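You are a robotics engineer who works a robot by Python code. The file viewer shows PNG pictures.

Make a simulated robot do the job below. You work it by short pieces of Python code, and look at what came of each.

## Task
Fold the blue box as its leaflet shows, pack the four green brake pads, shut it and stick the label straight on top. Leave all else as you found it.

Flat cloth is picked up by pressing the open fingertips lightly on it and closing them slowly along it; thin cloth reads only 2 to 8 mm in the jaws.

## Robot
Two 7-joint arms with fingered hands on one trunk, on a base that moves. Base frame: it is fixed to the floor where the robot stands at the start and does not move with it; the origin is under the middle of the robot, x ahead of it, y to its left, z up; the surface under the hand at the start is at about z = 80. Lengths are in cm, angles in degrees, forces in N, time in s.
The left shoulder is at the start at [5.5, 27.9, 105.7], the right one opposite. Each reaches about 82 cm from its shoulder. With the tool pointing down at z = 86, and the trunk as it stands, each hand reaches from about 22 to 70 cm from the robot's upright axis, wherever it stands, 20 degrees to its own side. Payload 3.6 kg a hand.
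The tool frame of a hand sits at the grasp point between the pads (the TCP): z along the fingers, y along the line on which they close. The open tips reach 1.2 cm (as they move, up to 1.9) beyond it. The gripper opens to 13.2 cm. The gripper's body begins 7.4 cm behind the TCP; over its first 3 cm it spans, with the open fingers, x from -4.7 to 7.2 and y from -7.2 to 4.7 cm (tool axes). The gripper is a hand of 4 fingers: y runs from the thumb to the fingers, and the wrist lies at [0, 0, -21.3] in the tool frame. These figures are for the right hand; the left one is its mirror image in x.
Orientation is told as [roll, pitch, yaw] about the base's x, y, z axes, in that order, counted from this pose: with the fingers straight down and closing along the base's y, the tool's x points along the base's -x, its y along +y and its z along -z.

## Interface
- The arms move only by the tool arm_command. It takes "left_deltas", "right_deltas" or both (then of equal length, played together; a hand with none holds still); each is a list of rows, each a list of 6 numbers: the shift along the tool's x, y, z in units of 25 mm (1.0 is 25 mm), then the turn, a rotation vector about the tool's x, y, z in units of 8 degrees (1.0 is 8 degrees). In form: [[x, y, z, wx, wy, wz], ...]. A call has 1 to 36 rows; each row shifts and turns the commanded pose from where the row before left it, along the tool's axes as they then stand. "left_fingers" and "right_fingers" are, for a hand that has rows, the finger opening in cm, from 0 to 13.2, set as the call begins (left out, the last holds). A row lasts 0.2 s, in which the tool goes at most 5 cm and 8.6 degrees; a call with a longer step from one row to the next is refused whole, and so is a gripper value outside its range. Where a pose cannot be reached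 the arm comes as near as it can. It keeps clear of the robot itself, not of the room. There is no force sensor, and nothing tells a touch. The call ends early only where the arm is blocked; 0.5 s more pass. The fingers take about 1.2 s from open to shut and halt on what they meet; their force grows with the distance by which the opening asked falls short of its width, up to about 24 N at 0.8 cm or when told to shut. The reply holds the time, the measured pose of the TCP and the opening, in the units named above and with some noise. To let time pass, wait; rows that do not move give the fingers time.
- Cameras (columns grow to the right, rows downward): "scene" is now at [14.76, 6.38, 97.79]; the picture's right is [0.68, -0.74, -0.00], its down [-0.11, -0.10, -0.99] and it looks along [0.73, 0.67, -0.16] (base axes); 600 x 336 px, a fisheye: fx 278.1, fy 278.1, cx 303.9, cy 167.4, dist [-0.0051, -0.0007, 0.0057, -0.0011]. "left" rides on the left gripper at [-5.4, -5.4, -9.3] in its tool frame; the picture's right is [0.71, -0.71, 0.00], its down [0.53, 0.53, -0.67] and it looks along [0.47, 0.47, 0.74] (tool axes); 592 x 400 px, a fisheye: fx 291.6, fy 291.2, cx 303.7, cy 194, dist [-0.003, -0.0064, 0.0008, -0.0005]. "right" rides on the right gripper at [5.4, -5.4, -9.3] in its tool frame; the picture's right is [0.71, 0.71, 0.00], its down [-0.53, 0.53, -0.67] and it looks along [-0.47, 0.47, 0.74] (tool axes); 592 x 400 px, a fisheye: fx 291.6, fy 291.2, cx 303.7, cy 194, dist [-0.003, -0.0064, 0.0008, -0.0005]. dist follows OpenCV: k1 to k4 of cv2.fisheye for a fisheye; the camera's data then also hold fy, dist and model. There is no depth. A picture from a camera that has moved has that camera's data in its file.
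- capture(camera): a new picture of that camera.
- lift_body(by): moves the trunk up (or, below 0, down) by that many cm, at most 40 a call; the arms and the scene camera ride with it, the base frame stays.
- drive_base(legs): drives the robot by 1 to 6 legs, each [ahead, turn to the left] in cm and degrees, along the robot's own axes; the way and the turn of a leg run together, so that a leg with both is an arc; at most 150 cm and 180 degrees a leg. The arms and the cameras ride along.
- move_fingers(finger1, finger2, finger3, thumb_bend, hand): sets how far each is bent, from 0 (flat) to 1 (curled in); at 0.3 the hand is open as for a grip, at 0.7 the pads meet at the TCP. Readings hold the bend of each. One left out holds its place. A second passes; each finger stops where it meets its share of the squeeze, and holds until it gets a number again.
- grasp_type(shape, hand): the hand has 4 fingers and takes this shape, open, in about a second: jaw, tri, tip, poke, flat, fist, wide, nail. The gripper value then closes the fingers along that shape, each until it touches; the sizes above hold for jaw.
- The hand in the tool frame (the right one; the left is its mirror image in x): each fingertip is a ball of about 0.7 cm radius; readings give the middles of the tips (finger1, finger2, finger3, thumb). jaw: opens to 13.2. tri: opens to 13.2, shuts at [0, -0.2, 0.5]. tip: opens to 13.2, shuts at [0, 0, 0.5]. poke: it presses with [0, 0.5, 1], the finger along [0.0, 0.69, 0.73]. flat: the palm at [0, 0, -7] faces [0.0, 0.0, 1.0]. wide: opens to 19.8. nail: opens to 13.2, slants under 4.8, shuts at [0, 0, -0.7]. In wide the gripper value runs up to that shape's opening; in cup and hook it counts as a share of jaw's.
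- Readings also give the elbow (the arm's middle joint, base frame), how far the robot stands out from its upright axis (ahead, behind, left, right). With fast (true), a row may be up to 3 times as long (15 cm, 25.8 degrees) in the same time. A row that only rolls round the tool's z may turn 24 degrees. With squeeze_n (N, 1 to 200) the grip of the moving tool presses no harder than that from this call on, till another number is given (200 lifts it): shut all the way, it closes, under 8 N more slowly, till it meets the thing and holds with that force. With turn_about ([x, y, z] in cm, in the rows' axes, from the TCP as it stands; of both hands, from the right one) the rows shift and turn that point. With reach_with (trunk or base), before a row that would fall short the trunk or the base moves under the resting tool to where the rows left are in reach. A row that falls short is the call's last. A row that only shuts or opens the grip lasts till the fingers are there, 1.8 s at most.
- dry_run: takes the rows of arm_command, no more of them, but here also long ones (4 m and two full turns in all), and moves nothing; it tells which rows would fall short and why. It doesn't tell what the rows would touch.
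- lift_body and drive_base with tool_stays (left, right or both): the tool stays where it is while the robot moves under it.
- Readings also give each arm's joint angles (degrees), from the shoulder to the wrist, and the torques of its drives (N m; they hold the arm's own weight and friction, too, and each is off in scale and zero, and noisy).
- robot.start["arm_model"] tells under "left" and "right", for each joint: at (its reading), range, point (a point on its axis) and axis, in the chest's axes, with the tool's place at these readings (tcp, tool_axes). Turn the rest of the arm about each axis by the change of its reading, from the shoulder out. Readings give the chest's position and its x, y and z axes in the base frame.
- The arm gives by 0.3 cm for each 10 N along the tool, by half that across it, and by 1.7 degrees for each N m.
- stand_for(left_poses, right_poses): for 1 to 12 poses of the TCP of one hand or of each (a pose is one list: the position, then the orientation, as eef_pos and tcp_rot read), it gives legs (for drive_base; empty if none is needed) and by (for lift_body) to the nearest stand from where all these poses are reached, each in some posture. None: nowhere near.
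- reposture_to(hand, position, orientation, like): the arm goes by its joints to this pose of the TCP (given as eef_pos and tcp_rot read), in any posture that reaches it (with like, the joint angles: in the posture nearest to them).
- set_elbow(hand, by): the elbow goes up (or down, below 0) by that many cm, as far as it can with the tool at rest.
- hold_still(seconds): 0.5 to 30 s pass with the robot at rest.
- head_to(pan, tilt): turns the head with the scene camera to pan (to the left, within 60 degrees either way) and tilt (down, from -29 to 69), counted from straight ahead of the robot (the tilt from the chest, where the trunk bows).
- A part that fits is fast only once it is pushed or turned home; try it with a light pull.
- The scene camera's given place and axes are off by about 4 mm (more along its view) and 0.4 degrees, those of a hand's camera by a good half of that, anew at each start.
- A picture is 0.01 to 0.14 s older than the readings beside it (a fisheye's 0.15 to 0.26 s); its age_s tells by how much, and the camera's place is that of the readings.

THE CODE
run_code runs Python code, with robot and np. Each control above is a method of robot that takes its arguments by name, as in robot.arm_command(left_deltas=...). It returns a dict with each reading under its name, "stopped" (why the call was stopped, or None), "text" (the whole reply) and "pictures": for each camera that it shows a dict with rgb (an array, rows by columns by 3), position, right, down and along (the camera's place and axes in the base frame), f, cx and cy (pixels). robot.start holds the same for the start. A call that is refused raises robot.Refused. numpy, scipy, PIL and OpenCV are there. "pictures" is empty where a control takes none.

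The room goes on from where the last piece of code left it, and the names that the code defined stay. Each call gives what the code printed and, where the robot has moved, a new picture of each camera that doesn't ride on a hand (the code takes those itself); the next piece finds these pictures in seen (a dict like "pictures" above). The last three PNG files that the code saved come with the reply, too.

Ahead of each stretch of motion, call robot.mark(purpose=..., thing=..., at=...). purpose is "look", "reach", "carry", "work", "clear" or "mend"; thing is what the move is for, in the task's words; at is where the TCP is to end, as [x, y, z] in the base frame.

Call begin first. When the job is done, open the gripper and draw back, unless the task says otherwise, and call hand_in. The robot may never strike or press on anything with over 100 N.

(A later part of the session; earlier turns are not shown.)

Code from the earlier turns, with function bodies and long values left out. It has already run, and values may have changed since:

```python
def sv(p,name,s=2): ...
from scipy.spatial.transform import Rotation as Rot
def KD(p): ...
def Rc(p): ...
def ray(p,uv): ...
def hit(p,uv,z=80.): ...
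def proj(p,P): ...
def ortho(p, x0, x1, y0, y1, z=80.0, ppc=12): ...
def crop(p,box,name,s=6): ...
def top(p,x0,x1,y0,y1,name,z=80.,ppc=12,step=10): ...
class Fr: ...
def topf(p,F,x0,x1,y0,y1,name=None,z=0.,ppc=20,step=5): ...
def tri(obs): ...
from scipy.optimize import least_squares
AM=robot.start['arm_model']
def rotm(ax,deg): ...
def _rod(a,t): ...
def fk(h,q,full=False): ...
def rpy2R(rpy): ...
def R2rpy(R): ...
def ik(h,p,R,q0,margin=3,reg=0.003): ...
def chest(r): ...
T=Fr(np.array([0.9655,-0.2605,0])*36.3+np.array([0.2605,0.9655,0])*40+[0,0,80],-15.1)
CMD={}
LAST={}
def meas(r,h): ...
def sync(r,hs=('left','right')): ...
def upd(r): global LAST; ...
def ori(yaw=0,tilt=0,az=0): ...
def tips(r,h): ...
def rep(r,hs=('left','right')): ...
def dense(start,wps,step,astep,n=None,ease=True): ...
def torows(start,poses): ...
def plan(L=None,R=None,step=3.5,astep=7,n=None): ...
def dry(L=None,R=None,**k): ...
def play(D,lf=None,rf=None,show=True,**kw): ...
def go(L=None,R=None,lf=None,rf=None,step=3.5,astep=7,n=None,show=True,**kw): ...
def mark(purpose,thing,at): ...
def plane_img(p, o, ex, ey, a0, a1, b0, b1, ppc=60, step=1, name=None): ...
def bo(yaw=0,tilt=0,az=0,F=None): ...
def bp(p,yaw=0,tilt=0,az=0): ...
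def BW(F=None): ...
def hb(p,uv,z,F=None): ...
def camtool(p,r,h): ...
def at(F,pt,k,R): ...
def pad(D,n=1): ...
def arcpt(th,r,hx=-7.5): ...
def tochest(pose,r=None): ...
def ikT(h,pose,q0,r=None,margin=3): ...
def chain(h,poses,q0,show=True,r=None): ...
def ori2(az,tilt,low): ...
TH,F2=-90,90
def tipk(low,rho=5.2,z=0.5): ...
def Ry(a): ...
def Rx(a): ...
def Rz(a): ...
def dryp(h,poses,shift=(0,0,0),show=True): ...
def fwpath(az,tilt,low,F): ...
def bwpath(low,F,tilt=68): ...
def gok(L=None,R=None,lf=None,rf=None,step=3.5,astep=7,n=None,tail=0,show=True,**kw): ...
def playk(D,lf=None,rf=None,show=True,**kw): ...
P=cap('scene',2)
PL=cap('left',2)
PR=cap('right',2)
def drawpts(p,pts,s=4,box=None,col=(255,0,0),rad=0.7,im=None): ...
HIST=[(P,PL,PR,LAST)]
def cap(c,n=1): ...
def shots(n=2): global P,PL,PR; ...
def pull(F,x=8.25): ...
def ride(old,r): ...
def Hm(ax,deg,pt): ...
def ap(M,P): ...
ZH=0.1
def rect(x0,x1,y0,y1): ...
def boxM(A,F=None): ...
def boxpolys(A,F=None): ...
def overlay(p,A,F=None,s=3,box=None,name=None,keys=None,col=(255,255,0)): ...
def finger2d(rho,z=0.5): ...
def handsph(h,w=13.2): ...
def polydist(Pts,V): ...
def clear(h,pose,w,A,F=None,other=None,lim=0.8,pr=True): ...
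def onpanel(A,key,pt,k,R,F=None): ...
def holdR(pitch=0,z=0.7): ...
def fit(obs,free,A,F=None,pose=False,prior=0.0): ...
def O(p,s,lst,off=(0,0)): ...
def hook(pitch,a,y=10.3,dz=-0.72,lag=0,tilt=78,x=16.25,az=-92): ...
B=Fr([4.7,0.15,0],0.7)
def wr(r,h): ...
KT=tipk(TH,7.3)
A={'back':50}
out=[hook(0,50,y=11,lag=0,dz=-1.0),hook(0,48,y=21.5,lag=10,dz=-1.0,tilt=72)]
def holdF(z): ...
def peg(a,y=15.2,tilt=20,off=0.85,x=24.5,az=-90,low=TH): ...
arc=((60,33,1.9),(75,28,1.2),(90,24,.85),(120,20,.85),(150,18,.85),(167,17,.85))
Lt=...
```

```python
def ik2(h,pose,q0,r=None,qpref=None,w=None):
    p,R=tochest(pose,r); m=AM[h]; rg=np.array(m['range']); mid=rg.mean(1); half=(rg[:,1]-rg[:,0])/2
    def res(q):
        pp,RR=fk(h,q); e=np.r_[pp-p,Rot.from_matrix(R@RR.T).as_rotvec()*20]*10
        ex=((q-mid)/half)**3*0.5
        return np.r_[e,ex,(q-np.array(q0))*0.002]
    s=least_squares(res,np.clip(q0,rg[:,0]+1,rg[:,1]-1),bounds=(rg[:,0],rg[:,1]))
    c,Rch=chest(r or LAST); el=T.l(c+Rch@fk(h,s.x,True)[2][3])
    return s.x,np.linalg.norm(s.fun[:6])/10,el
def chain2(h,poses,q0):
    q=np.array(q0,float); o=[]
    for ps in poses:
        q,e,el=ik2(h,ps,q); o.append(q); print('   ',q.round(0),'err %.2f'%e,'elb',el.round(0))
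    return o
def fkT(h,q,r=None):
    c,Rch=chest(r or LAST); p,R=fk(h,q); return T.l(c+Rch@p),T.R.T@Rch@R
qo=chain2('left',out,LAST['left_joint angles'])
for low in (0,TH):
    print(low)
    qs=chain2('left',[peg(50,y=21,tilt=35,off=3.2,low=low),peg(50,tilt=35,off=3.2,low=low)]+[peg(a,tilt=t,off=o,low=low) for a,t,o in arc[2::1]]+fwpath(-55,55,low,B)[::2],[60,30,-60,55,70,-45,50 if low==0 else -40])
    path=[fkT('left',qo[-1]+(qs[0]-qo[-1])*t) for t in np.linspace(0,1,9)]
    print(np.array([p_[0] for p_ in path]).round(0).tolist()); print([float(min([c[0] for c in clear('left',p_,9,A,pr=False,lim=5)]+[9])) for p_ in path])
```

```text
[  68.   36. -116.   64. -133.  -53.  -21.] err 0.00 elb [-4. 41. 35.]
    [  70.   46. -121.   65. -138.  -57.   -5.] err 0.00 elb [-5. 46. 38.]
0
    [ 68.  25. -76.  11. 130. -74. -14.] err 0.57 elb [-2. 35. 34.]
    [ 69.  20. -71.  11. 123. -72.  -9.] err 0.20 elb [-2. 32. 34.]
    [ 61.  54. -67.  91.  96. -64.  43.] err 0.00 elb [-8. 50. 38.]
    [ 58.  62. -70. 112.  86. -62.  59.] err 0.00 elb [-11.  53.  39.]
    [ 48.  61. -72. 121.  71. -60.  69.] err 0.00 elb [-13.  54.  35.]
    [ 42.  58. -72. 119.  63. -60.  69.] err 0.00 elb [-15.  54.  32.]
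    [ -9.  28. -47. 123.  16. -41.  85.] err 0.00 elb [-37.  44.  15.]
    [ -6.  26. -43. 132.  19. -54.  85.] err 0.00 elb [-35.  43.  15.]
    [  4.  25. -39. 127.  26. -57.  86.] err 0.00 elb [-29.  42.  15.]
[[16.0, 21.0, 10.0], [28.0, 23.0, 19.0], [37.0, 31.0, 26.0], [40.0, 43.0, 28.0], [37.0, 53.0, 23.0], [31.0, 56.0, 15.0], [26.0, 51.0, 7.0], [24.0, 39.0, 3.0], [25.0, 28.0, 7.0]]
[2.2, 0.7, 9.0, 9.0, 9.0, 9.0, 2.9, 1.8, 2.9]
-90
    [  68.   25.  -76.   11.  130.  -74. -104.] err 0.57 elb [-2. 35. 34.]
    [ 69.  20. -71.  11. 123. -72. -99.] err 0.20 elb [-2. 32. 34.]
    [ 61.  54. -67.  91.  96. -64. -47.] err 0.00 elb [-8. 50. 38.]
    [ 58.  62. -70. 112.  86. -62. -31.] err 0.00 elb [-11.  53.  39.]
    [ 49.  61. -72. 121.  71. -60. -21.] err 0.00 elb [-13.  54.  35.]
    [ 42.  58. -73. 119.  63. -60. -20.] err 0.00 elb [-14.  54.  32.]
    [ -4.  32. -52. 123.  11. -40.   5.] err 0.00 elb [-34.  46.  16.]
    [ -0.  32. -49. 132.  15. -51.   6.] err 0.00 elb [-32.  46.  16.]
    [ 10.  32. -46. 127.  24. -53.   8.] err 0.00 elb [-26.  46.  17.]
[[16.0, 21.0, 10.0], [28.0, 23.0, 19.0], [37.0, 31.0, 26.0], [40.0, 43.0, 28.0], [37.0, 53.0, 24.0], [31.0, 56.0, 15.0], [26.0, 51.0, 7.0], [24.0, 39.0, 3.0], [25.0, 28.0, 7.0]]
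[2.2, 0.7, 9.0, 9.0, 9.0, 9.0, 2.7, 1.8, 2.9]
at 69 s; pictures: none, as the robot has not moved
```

```python
K3=tipk(0,5.15)
def fw(a,r=6.1,y=9.5,off=0.8,az=-60,tilt=55): return at(B,np.array([-8.1,y,ZH])+Ry(a)@[-r,0,-off],K3,ori2(az,tilt,0))
def holdC(x,y,z,yaw=45): return at(B,[x,y,z],[0,0,0],ori(yaw))
pre=[out[0],out[1],at(B,[-4,24,6.5],K3,ori2(-70,62,0)),at(B,[-16.8,15,3.5],K3,ori2(-60,55,0)),at(B,[-17.6,13.5,-1.4],K3,ori2(-60,55,0)),fw(-7)]
ps=dense(CMD['left'],pre,1,1,20)
print([float(min([c[0] for c in clear('left',p_,9,A,pr=False,lim=3)]+[9])) for p_ in ps])
arcs=[fw(a) for a in range(0,166,15)]
dryp('left',ps+arcs)
for a in (0,30,60,90,120,150,165):
    clear('left',fw(a),9,dict(A,front=a),other=('right',holdC(3.8,-3.5,1.5),8)); clear('right',holdC(3.8,-3.5,1.6),8,dict(A,front=a),lim=1.5)
```

```text
[-0.2, 0.4, 1.1, 1.8, 2.4, 2.3, 2.6, 9.0, 9.0, 9.0, 9.0, 9.0, 9.0, 9.0, 9.0, 9.0, 2.9, 2.3, 1.7, -0.5]
every row is in reach
   front/f3mid:-0.6 feL/f3mid:-0.4 front/f3dist:0.1 front/f3prox:0.2 feL/f3prox:0.3
   base/f1dist:0.2 base/f2dist:0.2 base/f3dist:0.2 base/thdist:0.2 TABLE/f1dist:0.4 TABLE/f2dist:0.4 TABLE/f3dist:0.4 TABLE/thdist:0.4 back/f3dist:0.6
   front/f3mid:-0.2 feL/f3mid:-0.0 front/f3dist:0.1 front/f3prox:0.2 feL/f3prox:0.4
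   base/f1dist:0.2 base/f2dist:0.2 base/f3dist:0.2 base/thdist:0.2 TABLE/f1dist:0.4 TABLE/f2dist:0.4 TABLE/f3dist:0.4 TABLE/thdist:0.4 back/f3dist:0.6
   front/f3dist:0.1 front/f3mid:0.6 feL/f3mid:0.7
   base/f1dist:0.2 base/f2dist:0.2 base/f3dist:0.2 base/thdist:0.2 TABLE/f1dist:0.4 TABLE/f2dist:0.4 TABLE/f3dist:0.4 TABLE/thdist:0.4 back/f3dist:0.6
   front/f3dist:0.0 front/f3mid:0.7
   base/f1dist:0.2 base/f2dist:0.2 base/f3dist:0.2 base/thdist:0.2 TABLE/f1dist:0.4 TABLE/f2dist:0.4 TABLE/f3dist:0.4 TABLE/thdist:0.4 back/f3dist:0.6
   front/f3dist:0.0 front/f3mid:0.5
   base/f1dist:0.2 base/f2dist:0.2 base/f3dist:0.2 base/thdist:0.2 TABLE/f1dist:0.4 TABLE/f2dist:0.4 TABLE/f3dist:0.4 TABLE/thdist:0.4 back/f3dist:0.6
   front/f3dist:-0.0 front/f3mid:0.1 feL/f3mid:0.7 feL/f3dist:0.8
   base/f1dist:0.2 base/f2dist:0.2 base/f3dist:0.2 base/thdist:0.2 TABLE/f1dist:0.4 TABLE/f2dist:0.4 TABLE/f3dist:0.4 TABLE/thdist:0.4 front/f1mid:0.5
   front/f3mid:-0.2 front/f3dist:-0.1 feL/f3mid:0.5 feL/f3dist:0.6
   front/f1mid:-0.4 front/f2mid:-0.4 front/f1dist:-0.3 front/f2dist:-0.3 base/f1dist:0.2 base/f2dist:0.2 base/f3dist:0.2 base/thdist:0.2 TABLE/f1dist:0.4
at 69 s; pictures: scene
```

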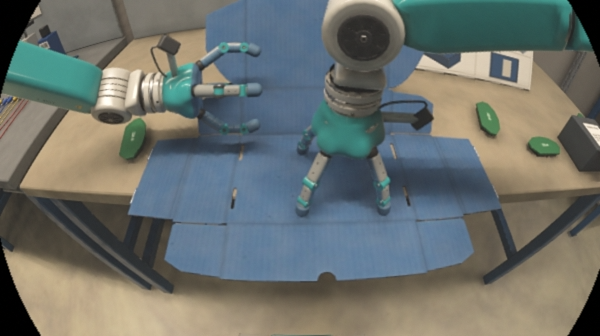

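```python
def fw(a,r=6.1,y=8.6,off=0.8,az=-60,tilt=55): return at(B,np.array([-8.1,y,ZH])+Ry(a)@[-r,0,-off],K3,ori2(az,tilt,0))
mark('clear','back wall of the blue box',out[1][0])
r=gok([hook(0,52,y=10.6,lag=0,dz=-0.9),out[1]],n=5,show=False)
pre=[at(B,[-4,24,6.5],K3,ori2(-70,62,0)),at(B,[-16.8,14.5,3.5],K3,ori2(-60,55,0)),at(B,[-17.8,13,-1.6],K3,ori2(-60,55,0)),fw(-9)]
Rt=[holdC(-1,-3,2.6),holdC(4.2,-3.5,2.8),holdC(4.2,-3.5,0.85)]
mark('reach','front wall of the blue box',pre[-1][0])
r=gok(pre,Rt,rf=6.5,step=3.2,tail=1)
print(B.l(tips(r,'right')),r['right_fingertips'])
shots()
overlay(P,A,name='a.png'); overlay(PL,A,s=2,name='b.png');
```

```text
t 74.8 stopped: None chest z 123.44
  left pos [-8.24  6.57  2.49] err [-0.14  0.18 -0.37] rot err [-0.09  0.15 -0.35] w 9.16 q [  -8.   27.  -46.  122. -156.   42. -104.] tau [ 3.19 -0.06  1.82  6.   -0.08 -0.82 -0.13] elb [-36.1   43.53  14.97]
  right pos [ 9.05 -3.17  1.55] err [0.11 0.13 0.7 ] rot err [ 0.   -0.14 -0.2 ] w 6.5 q [ 68.  21. -86.  76.  73. -71. -64.] tau [10.45  0.93  1.62  0.4  -0.01  0.11  0.14] elb [ -2.55 -27.89  33.59]
[[ 1.61 -6.12  0.99]
 [ 1.6  -0.58  1.08]
 [ 7.05 -0.75  1.06]
 [ 7.02 -6.19  1.01]] [[3.85, -0.05, 0.55], [-0.04, 3.89, 0.46], [-3.79, -0.07, 0.5], [0.07, -3.91, 0.55]]
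at 75 s; pictures: scene, a.png, b.png
```

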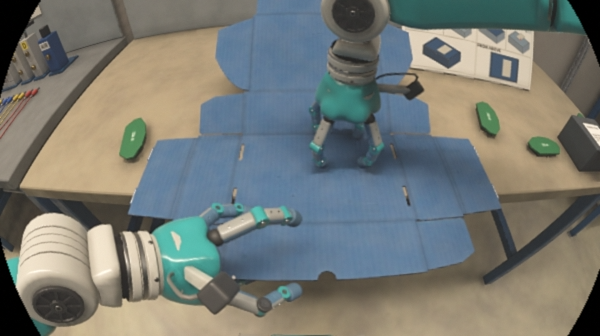

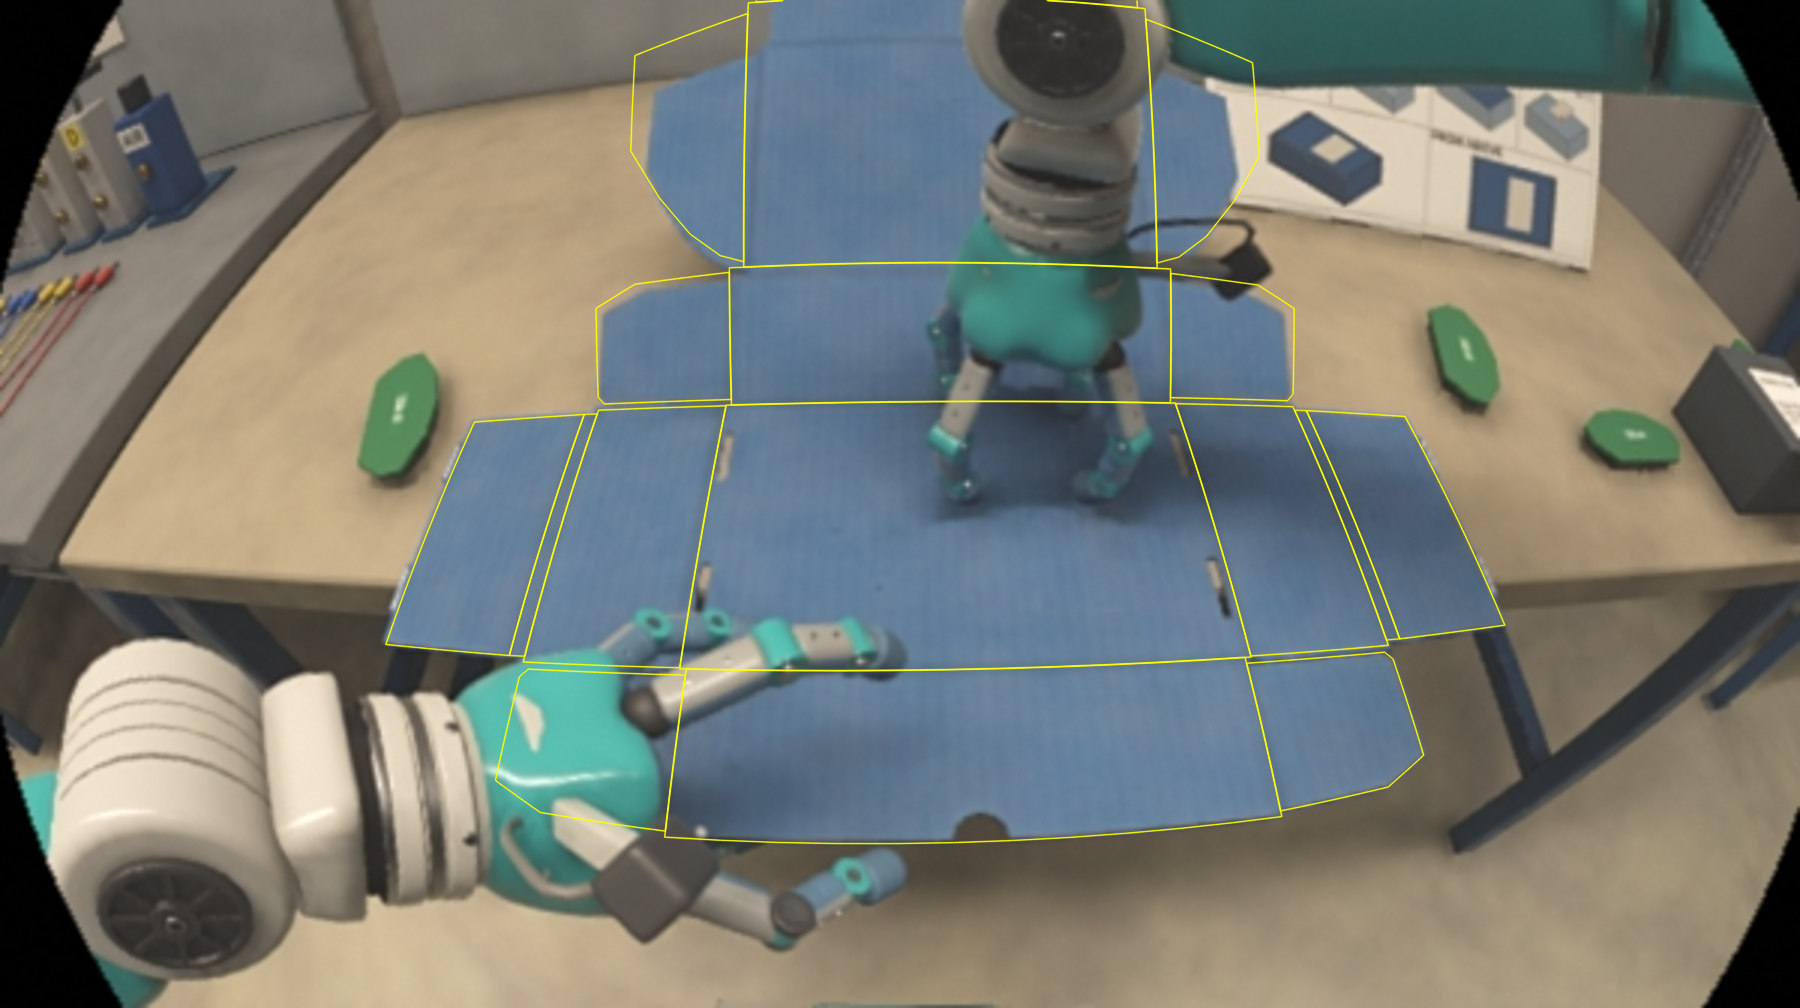

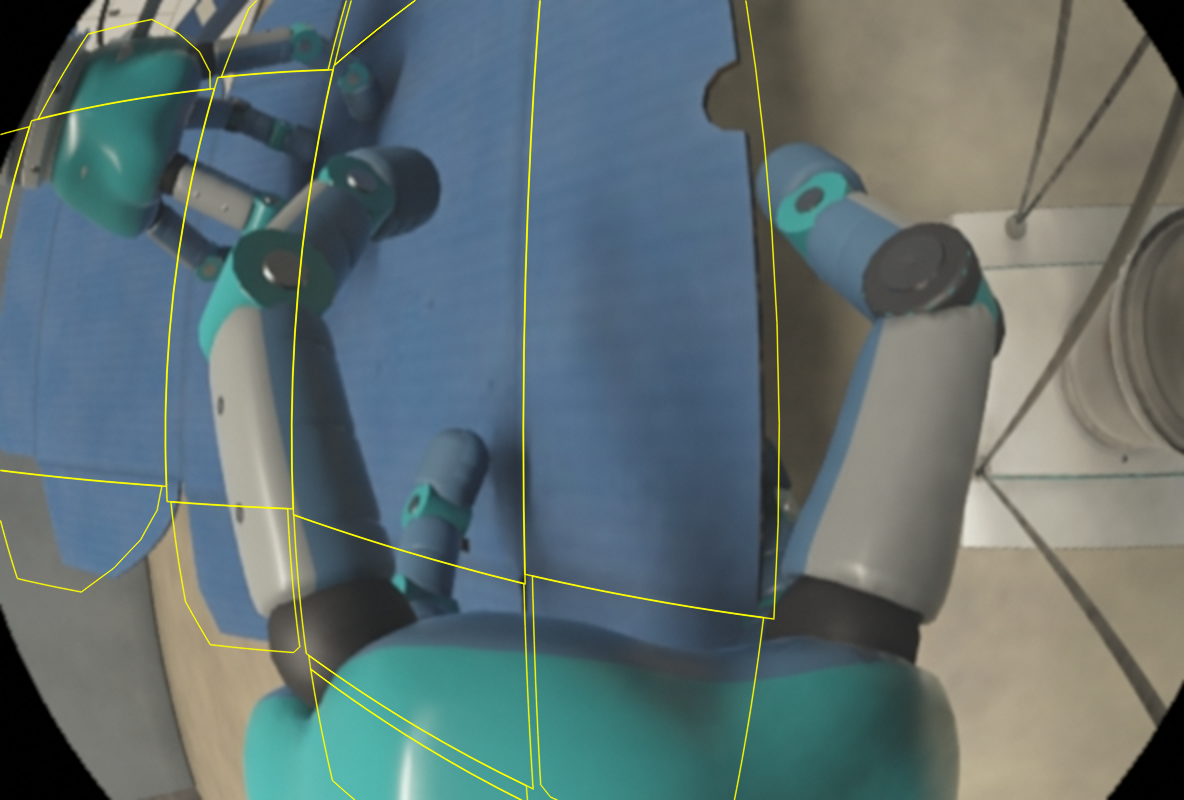

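```python
sync(LAST,['left'])
mark('work','front wall of the blue box',fw(168)[0])
r=playk(pad({'left':[fw(a) for a in (-3,5,14,24,35,47,60,73,86,99,112,125,135)]},1))
print(r['left_fingertips'])
shots()
A={'back':40,'lid':-1.5,'front':135}
overlay(P,A,name='a.png'); overlay(PL,A,s=2,name='b.png');
```

```text
t 78.1 stopped: None chest z 123.43
  left pos [1.62 6.3  9.92] err [ 0.08 -0.21  0.44] rot err [-0.14  0.05  0.24] w 8.8 q [   9.   24.  -38.  121. -146.   55. -100.] tau [ 6.33  1.77  2.51  3.51 -0.37 -0.41 -0.2 ] elb [-26.12  42.19  15.02]
  right pos [ 9.03 -3.21  1.59] err [0.09 0.09 0.74] rot err [-0.07 -0.21 -0.3 ] w 6.45 q [ 68.  21. -86.  76.  73. -71. -64.] tau [ 8.65  0.94  1.08  0.74  0.27 -0.27  0.13] elb [ -2.67 -27.74  33.3 ]
[[-5.24, 0.01, 0.51], [0.0, 5.25, 0.64], [4.54, -0.01, 0.61], [0.03, -5.22, 0.61]]
at 78 s; pictures: scene, a.png, b.png
```

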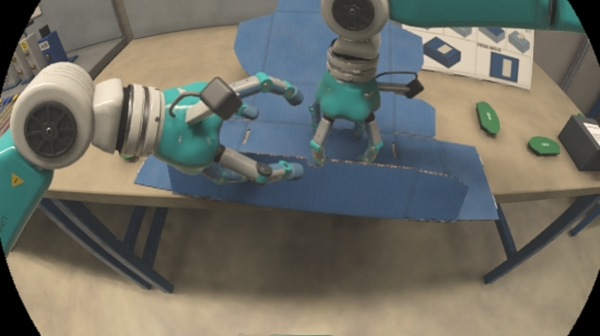

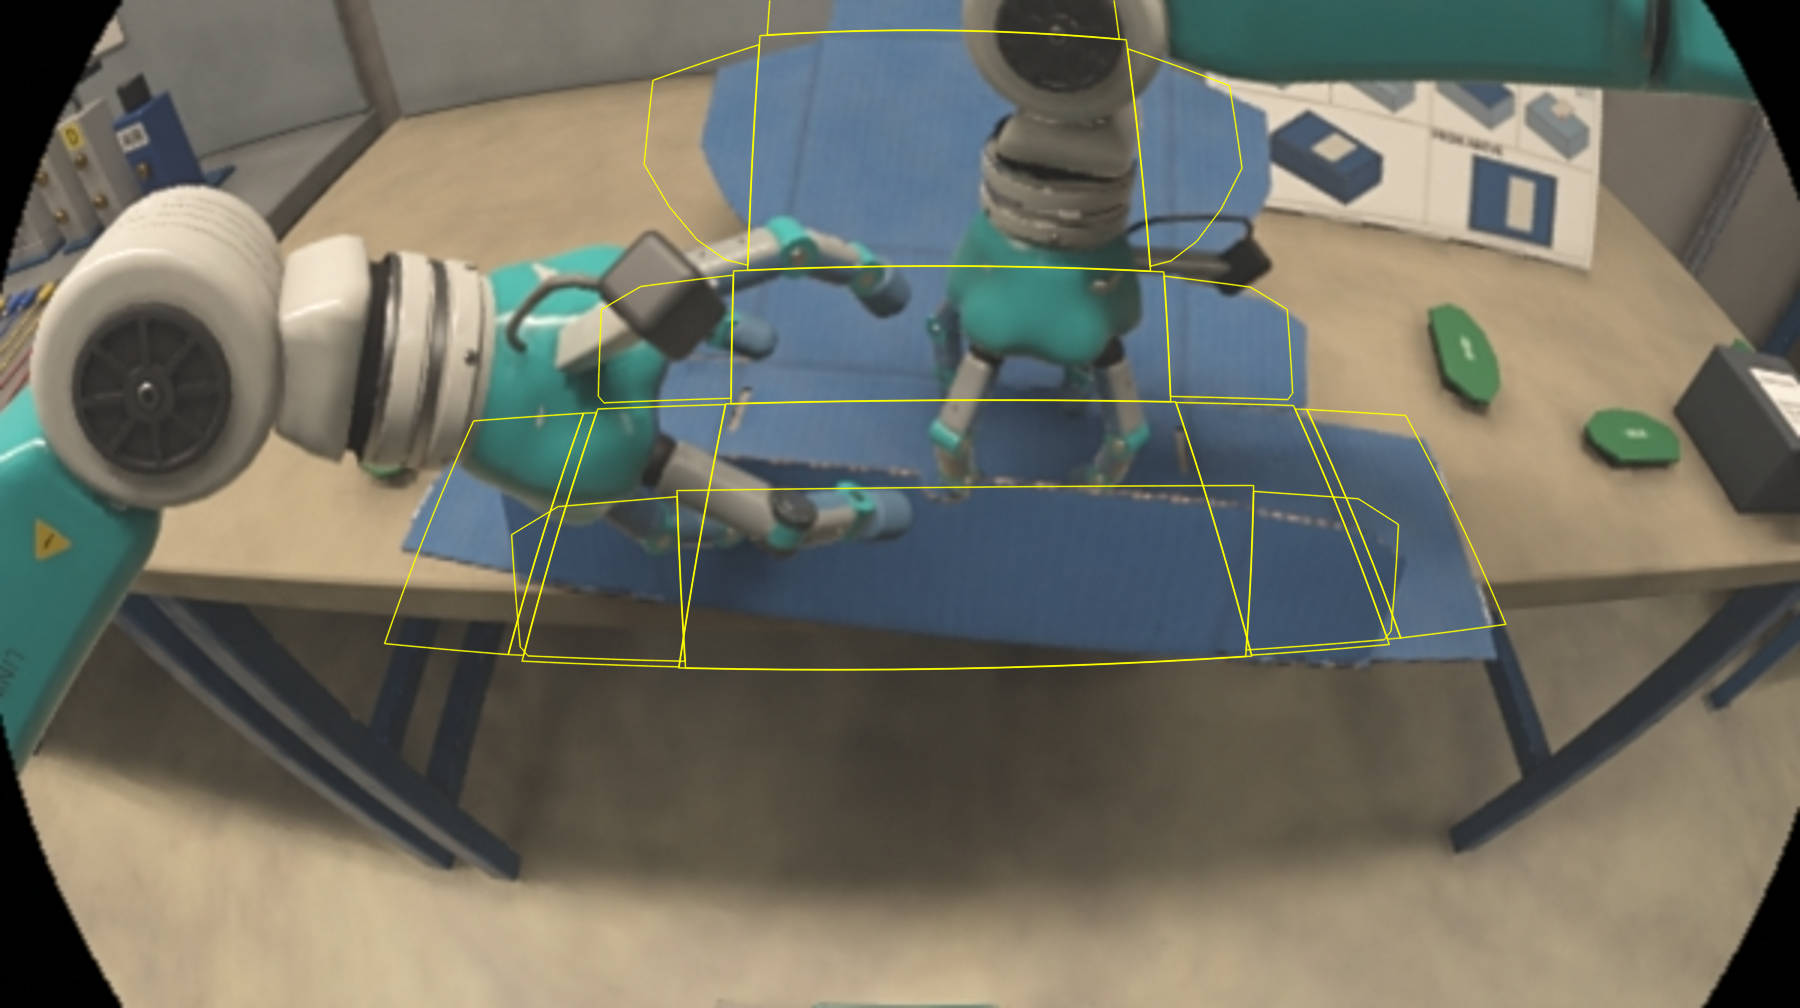

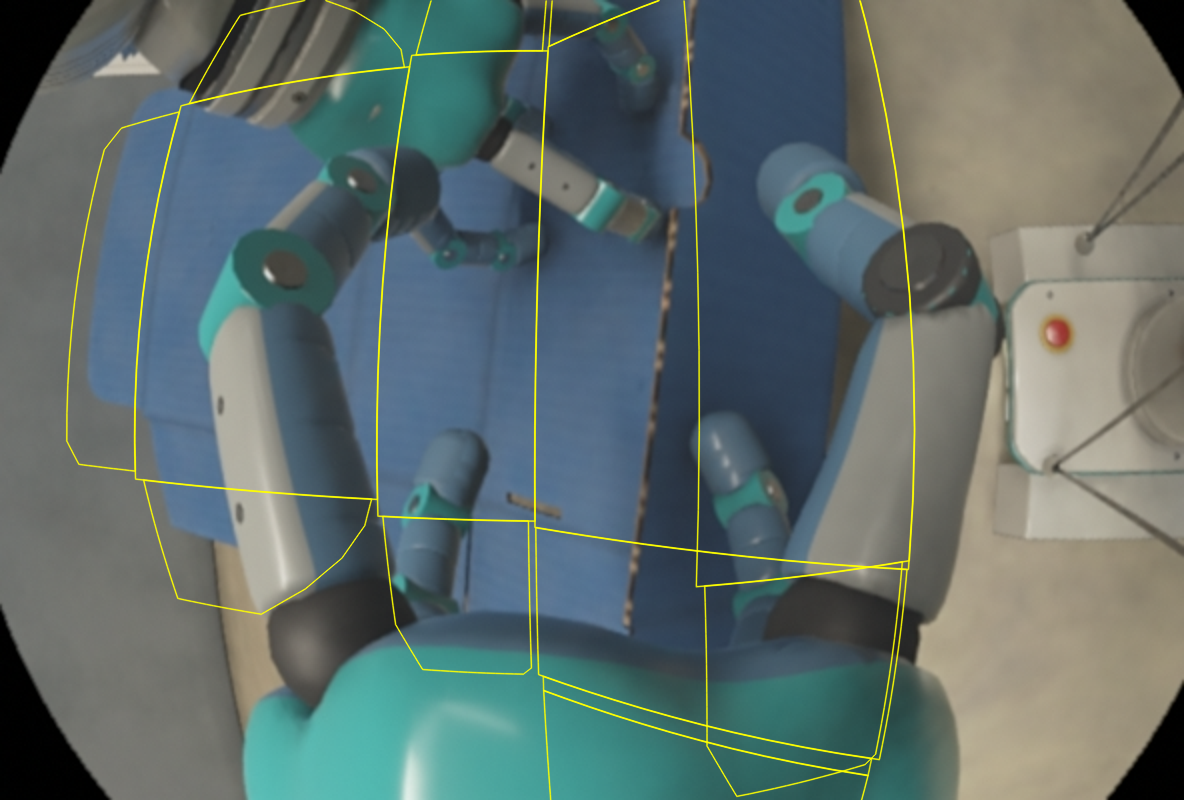

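```python
obs=O(P,3,[((403,550),'inL',(-7.55,27.8)),((1495,658),'inR',(-7.55,-27.8)),((1424,438),'inR',(7.55,-27.8)),((741,410),'base',(4.25,11.7)),((1181,449),'base',(4.25,-11.7)),((701,146),'dustL',(22.7,17.85)),((718,70),'dustL',(28.6,17.85)),((1306,322),'beR',(13.8,-19.85)),((1238,503),'front',(-15.6,-12.1)),((1403,560),'feR',(-13.8,-19.85)),((500,490),'feL',(-13.8,19.85))])+\
 O(PL,2,[((670,210),'front',(-15.6,1.05)),((685,130),'front',(-15.6,-1.05)),((533,505),'base',(4.25,11.7))])
A,B=fit(obs,['front','back'],A,pose=True)
overlay(P,A,name='a.png'); overlay(PL,A,s=2,name='b.png');
print(B.l(tips(LAST,'left')),B.l(tips(LAST,'right')))
```

```text
{'front': 113.3, 'back': 34.6} [6.58 0.47] -6.9 res [0.1 0.9 0.3 1.  0.5 1.4 1.  0.1 5.9 2.8 7.1 4.1 4.4 4.6]
[[-3.52  2.5  13.93]
 [-1.16  7.99  9.54]
 [-6.93  6.83  5.85]
 [-9.46  1.6   9.56]] [[ 0.57 -6.34  1.02]
 [-0.18 -0.95  1.12]
 [ 5.25 -0.4   1.1 ]
 [ 5.93 -5.8   1.05]]
at 78 s; pictures: a.png, b.png
```

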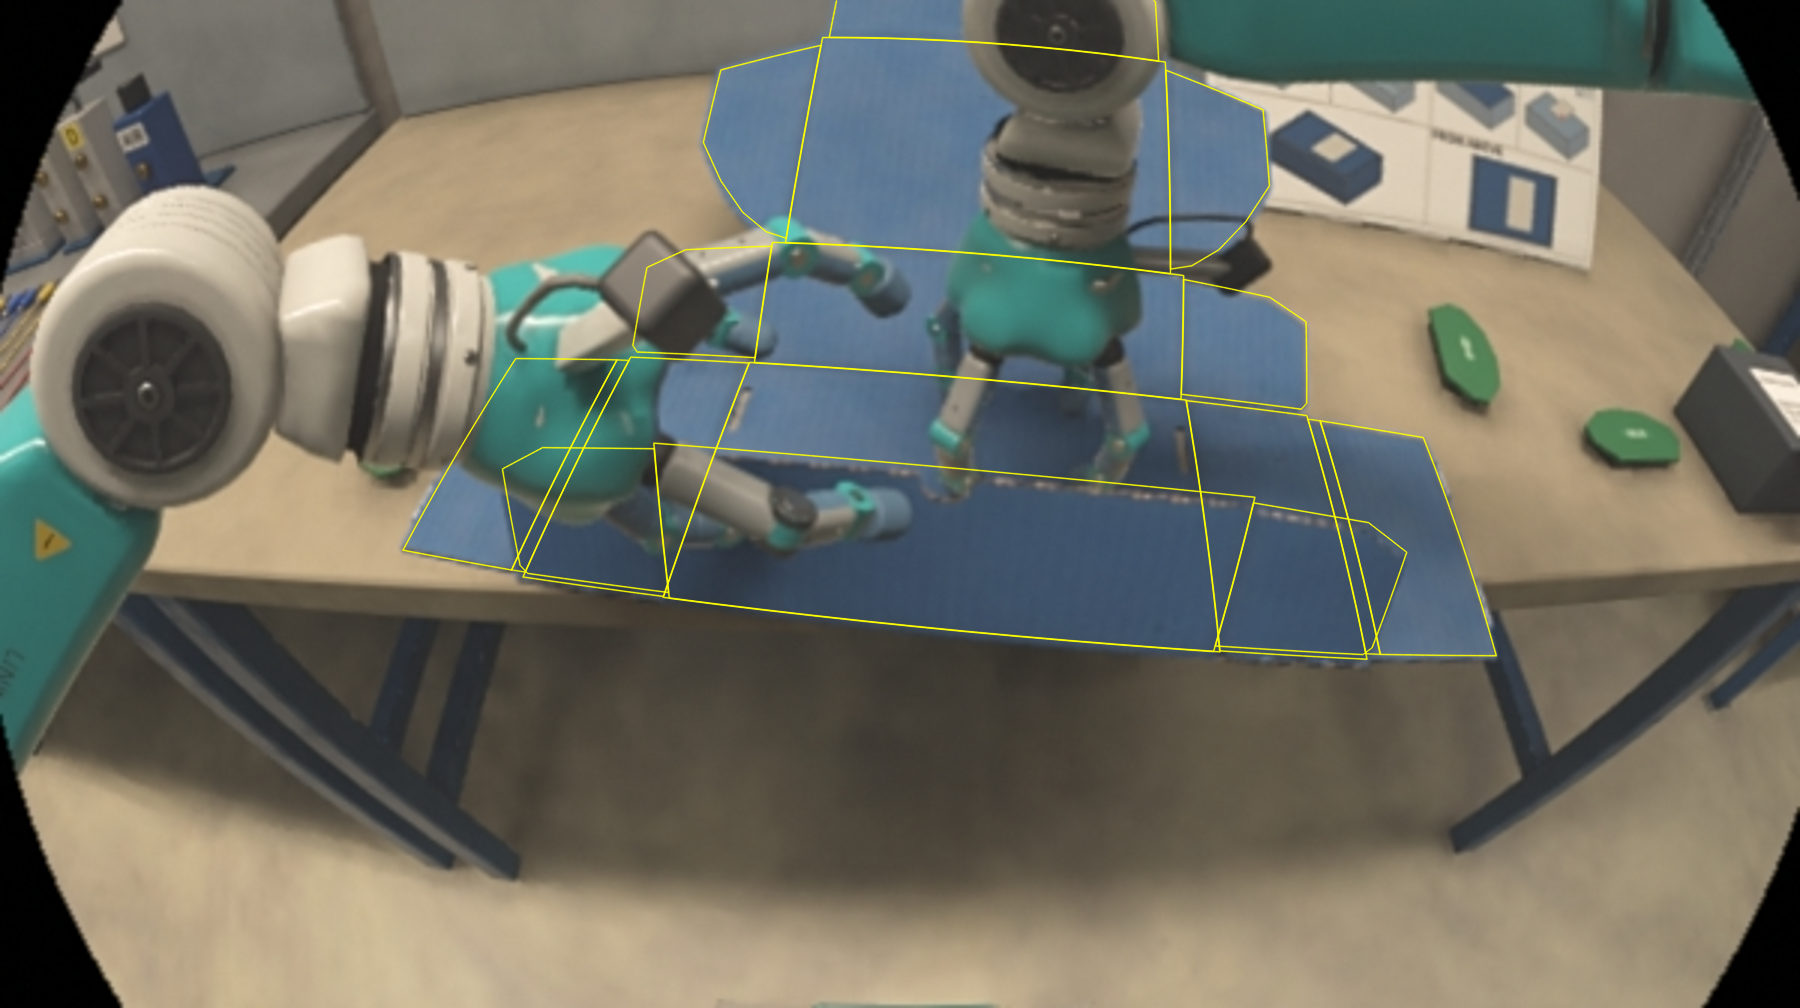

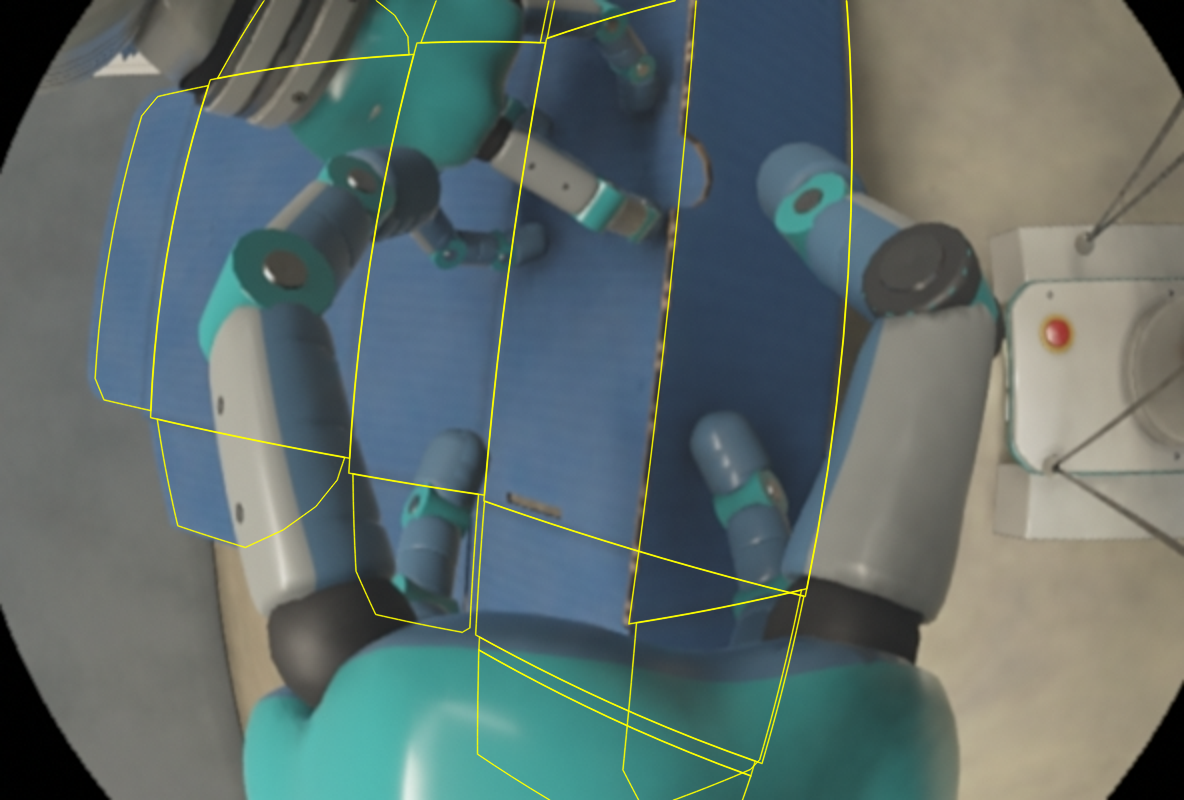

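```python
sync(LAST,['left'])
print(B.l(CMD['left'][0]+CMD['left'][1]@K3), B.l(fw(113,y=7)[0]+fw(113)[1]@K3))
r=gok(R=[holdC(4.55,-3.3,0.7)],n=3,show=False)
Lt=[fw(a,y=7,off=o) for a,o in ((123,0.4),(134,0.45),(146,0.5),(157,0.55),(166,0.6))]
mark('work','front wall of the blue box',Lt[-1][0])
r=playk(pad({'left':Lt},1))
print(r['left_fingertips'],B.l(tips(r,'left')))
shots()
A['front']=166
overlay(P,A,name='a.png'); overlay(PL,A,s=2,name='b.png'); overlay(PR,A,s=2,name='c.png',keys=['front','back','base']);
```

```text
[-7.19  7.18  5.41] [-6.45  7.    6.03]
t 80.9 stopped: None chest z 123.31
  left pos [5.97 5.65 6.93] err [-0.15  0.29  0.27] rot err [ 0.55 -0.02 -0.05] w 8.6 q [  19.   27.  -41.  105. -128.   48. -113.] tau [ 7.57  2.31  1.9   0.84 -0.65  0.01 -0.19] elb [-20.55  42.55  17.08]
  right pos [10.77 -3.31  1.57] err [0.07 0.04 0.87] rot err [-0.03 -0.28 -0.28] w 6.36 q [ 68.  20. -84.  71.  74. -71. -61.] tau [ 9.13  0.82  0.8   0.59  0.26 -0.25  0.05] elb [ -2.46 -27.01  32.78]
[[-5.24, 0.01, 0.51], [0.0, 5.25, 0.64], [3.94, -0.06, 0.51], [0.03, -5.22, 0.61]] [[ 0.49  2.07 10.9 ]
 [ 3.58  7.24  6.58]
 [-2.21  6.67  3.43]
 [-5.52  2.05  6.53]]
at 81 s; pictures: scene, a.png, b.png, c.png
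```

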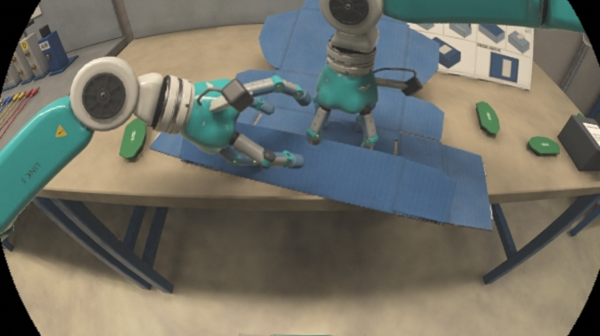

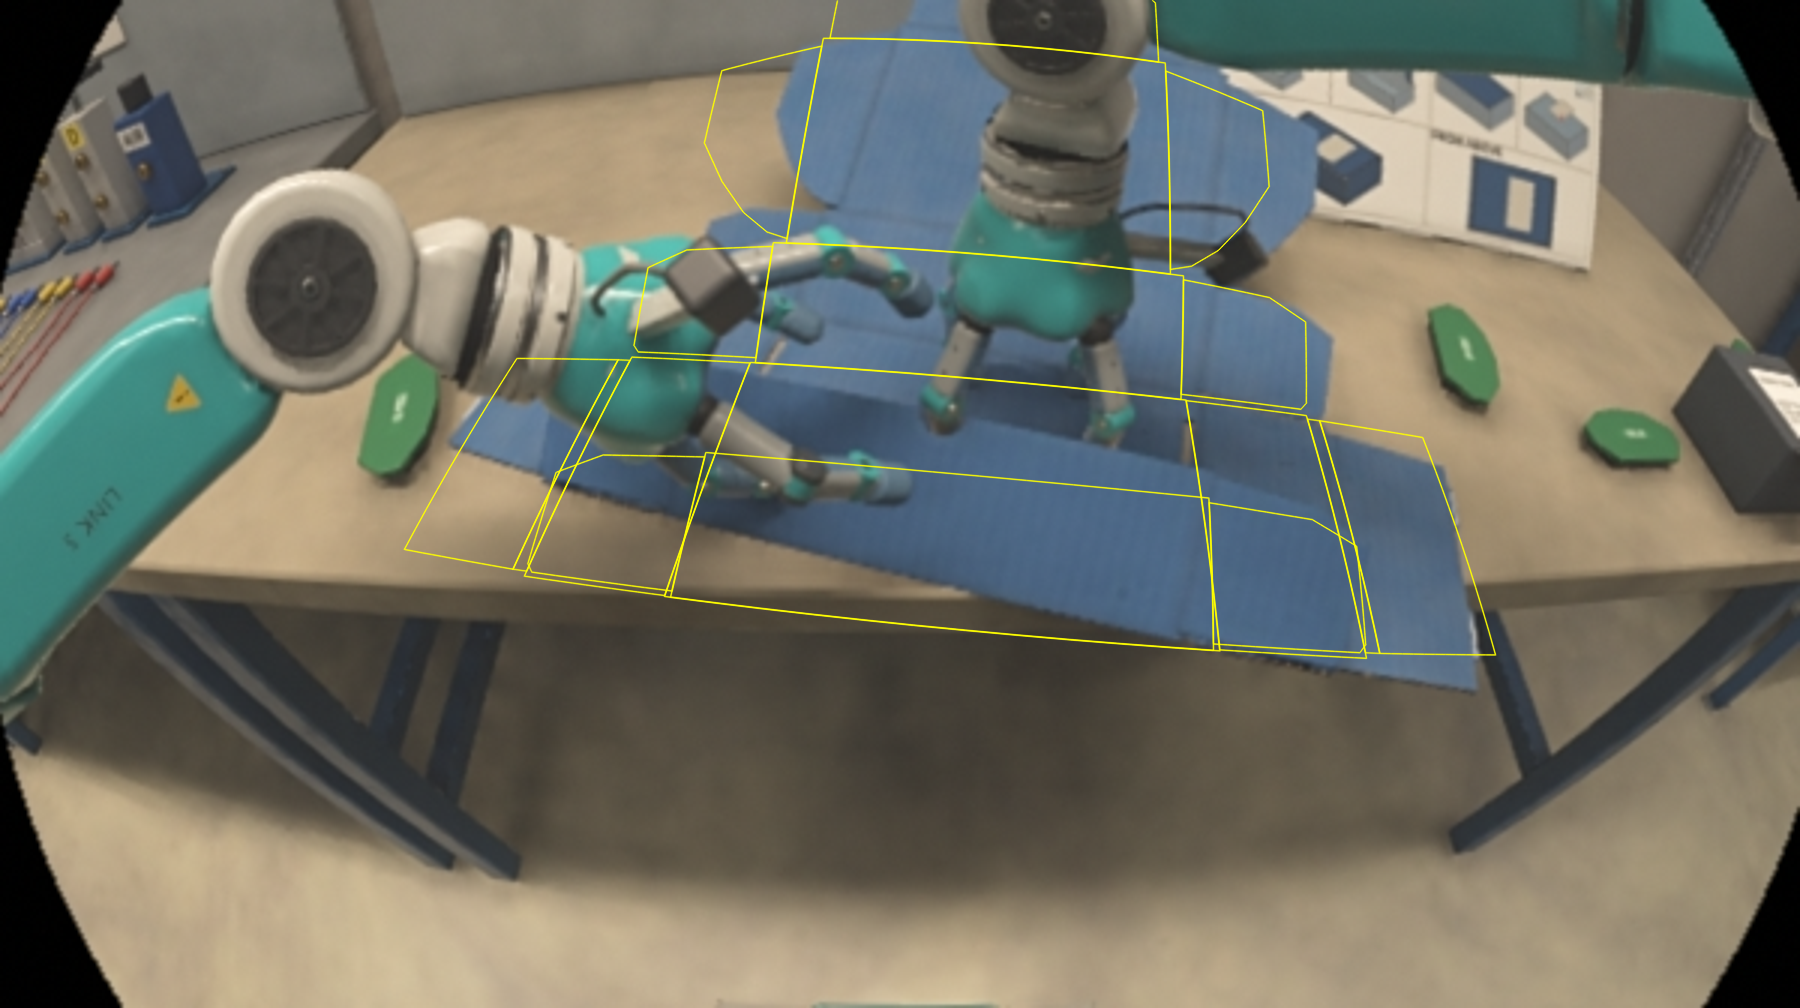

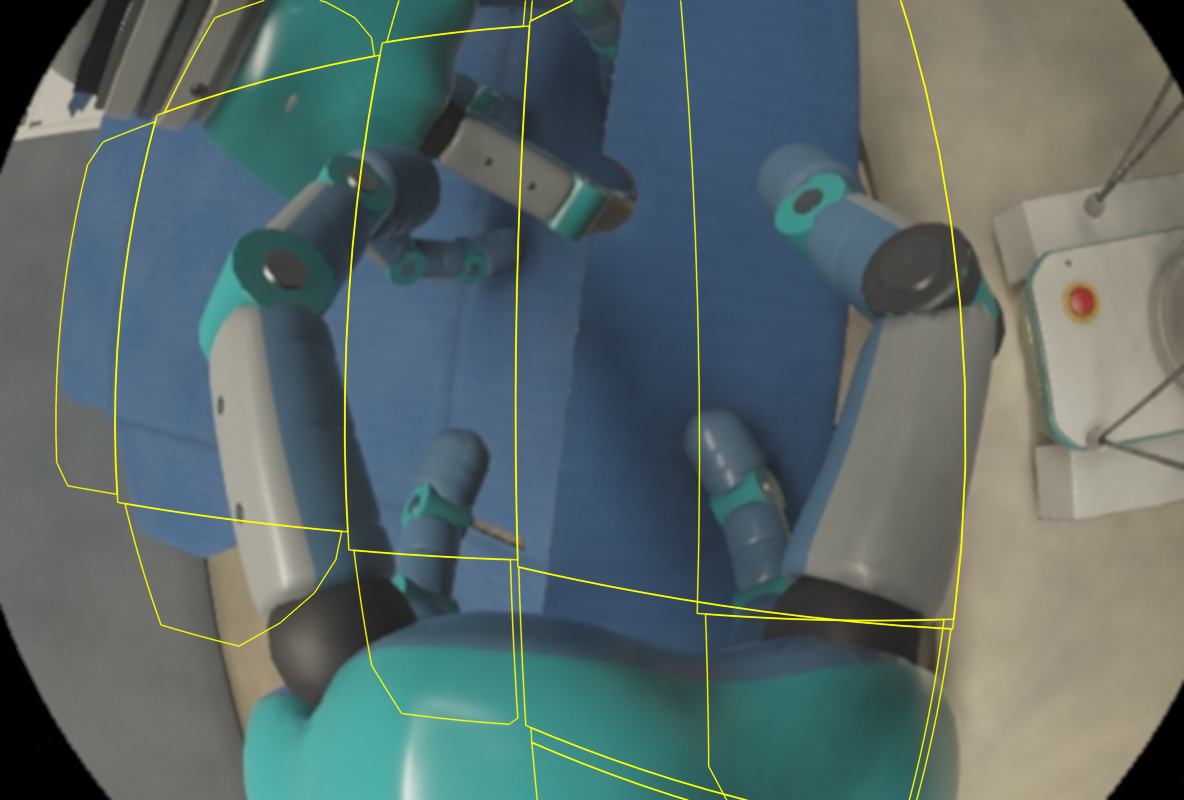

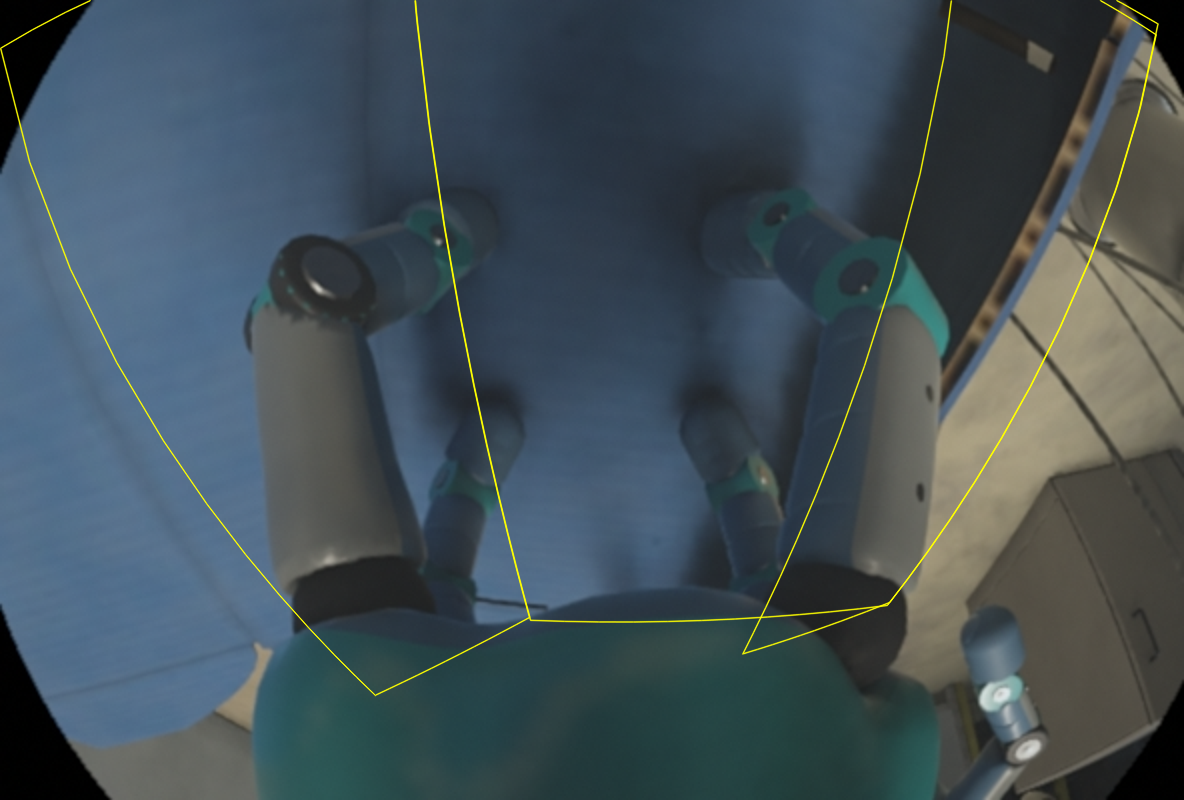

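```python
obs=O(P,3,[((450,442),'inL',(-7.55,27.8)),((1475,691),'inR',(-7.55,-27.8)),((1444,466),'inR',(7.55,-27.8)),((773,356),'base',(4.25,11.7)),((777,114),'dustL',(22.7,17.85)),((1332,340),'beR',(13.8,-19.85)),((1316,131),'dustR',(28.6,-17.85)),((1366,545),'feR',(-13.8,-19.85))])+\
 O(PL,2,[((588,245),'front',(-15.6,1.05)),((603,157),'front',(-15.6,-1.05))])
A,B=fit(obs,['front','back'],dict(A,front=130),pose=True)
overlay(P,A,name='a.png'); overlay(PR,A,s=2,name='b.png',keys=['front','back','base']);
print(B.l(tips(LAST,'left')),B.l(tips(LAST,'right')))
def force(r,h,k,n):
    p,R,pts,axs=wr(r,h); pc=p+R@np.array(k,float); sg=1
    g=np.array([axs[j]@np.cross(R[:,2]*0.55,[0,0,1.]) for j in (4,5,6)])
    J=np.array([np.cross(axs[j],(pc-pts[j])*0.01) for j in (4,5,6)])
    t=np.array(r[h+'_joint torques'][4:])-g
    print('resid',t,'lever',J@n,'F',np.linalg.lstsq(J[:2],t[:2],rcond=None)[0],'Fn',(J@n)@t/((J@n)@(J@n)))
force(LAST,'left',[4,0,0.5],B.R@Ry(A['front'])@[0,0,1.])
force(HIST[-2][3],'left',[4.5,0,0.5],B.R@Ry(113)@[0,0,1.])
```

```text
{'front': 135.5, 'back': 32.5} [9.49 0.44] -17.1 res [1.  1.4 1.2 1.7 1.7 1.4 0.2 1.2 3.7 2.3]
[[-2.67  1.29 10.9 ]
 [-0.55  6.92  6.58]
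 [-6.14  5.34  3.43]
 [-8.58  0.2   6.53]] [[ 0.17 -6.18  1.1 ]
 [-0.69 -1.1   1.02]
 [ 4.53 -0.08  1.09]
 [ 5.62 -5.53  0.97]]
resid [-0.78  0.42 -0.19] lever [-0.1  -0.01 -0.02] F [ 1.97  3.51 -2.37] Fn 7.048554977186034
resid [-0.43  0.03 -0.2 ] lever [-0.12 -0.07 -0.03] F [ 1.58  1.38 -0.35] Fn 2.711172347733767
at 81 s; pictures: a.png, b.png
```

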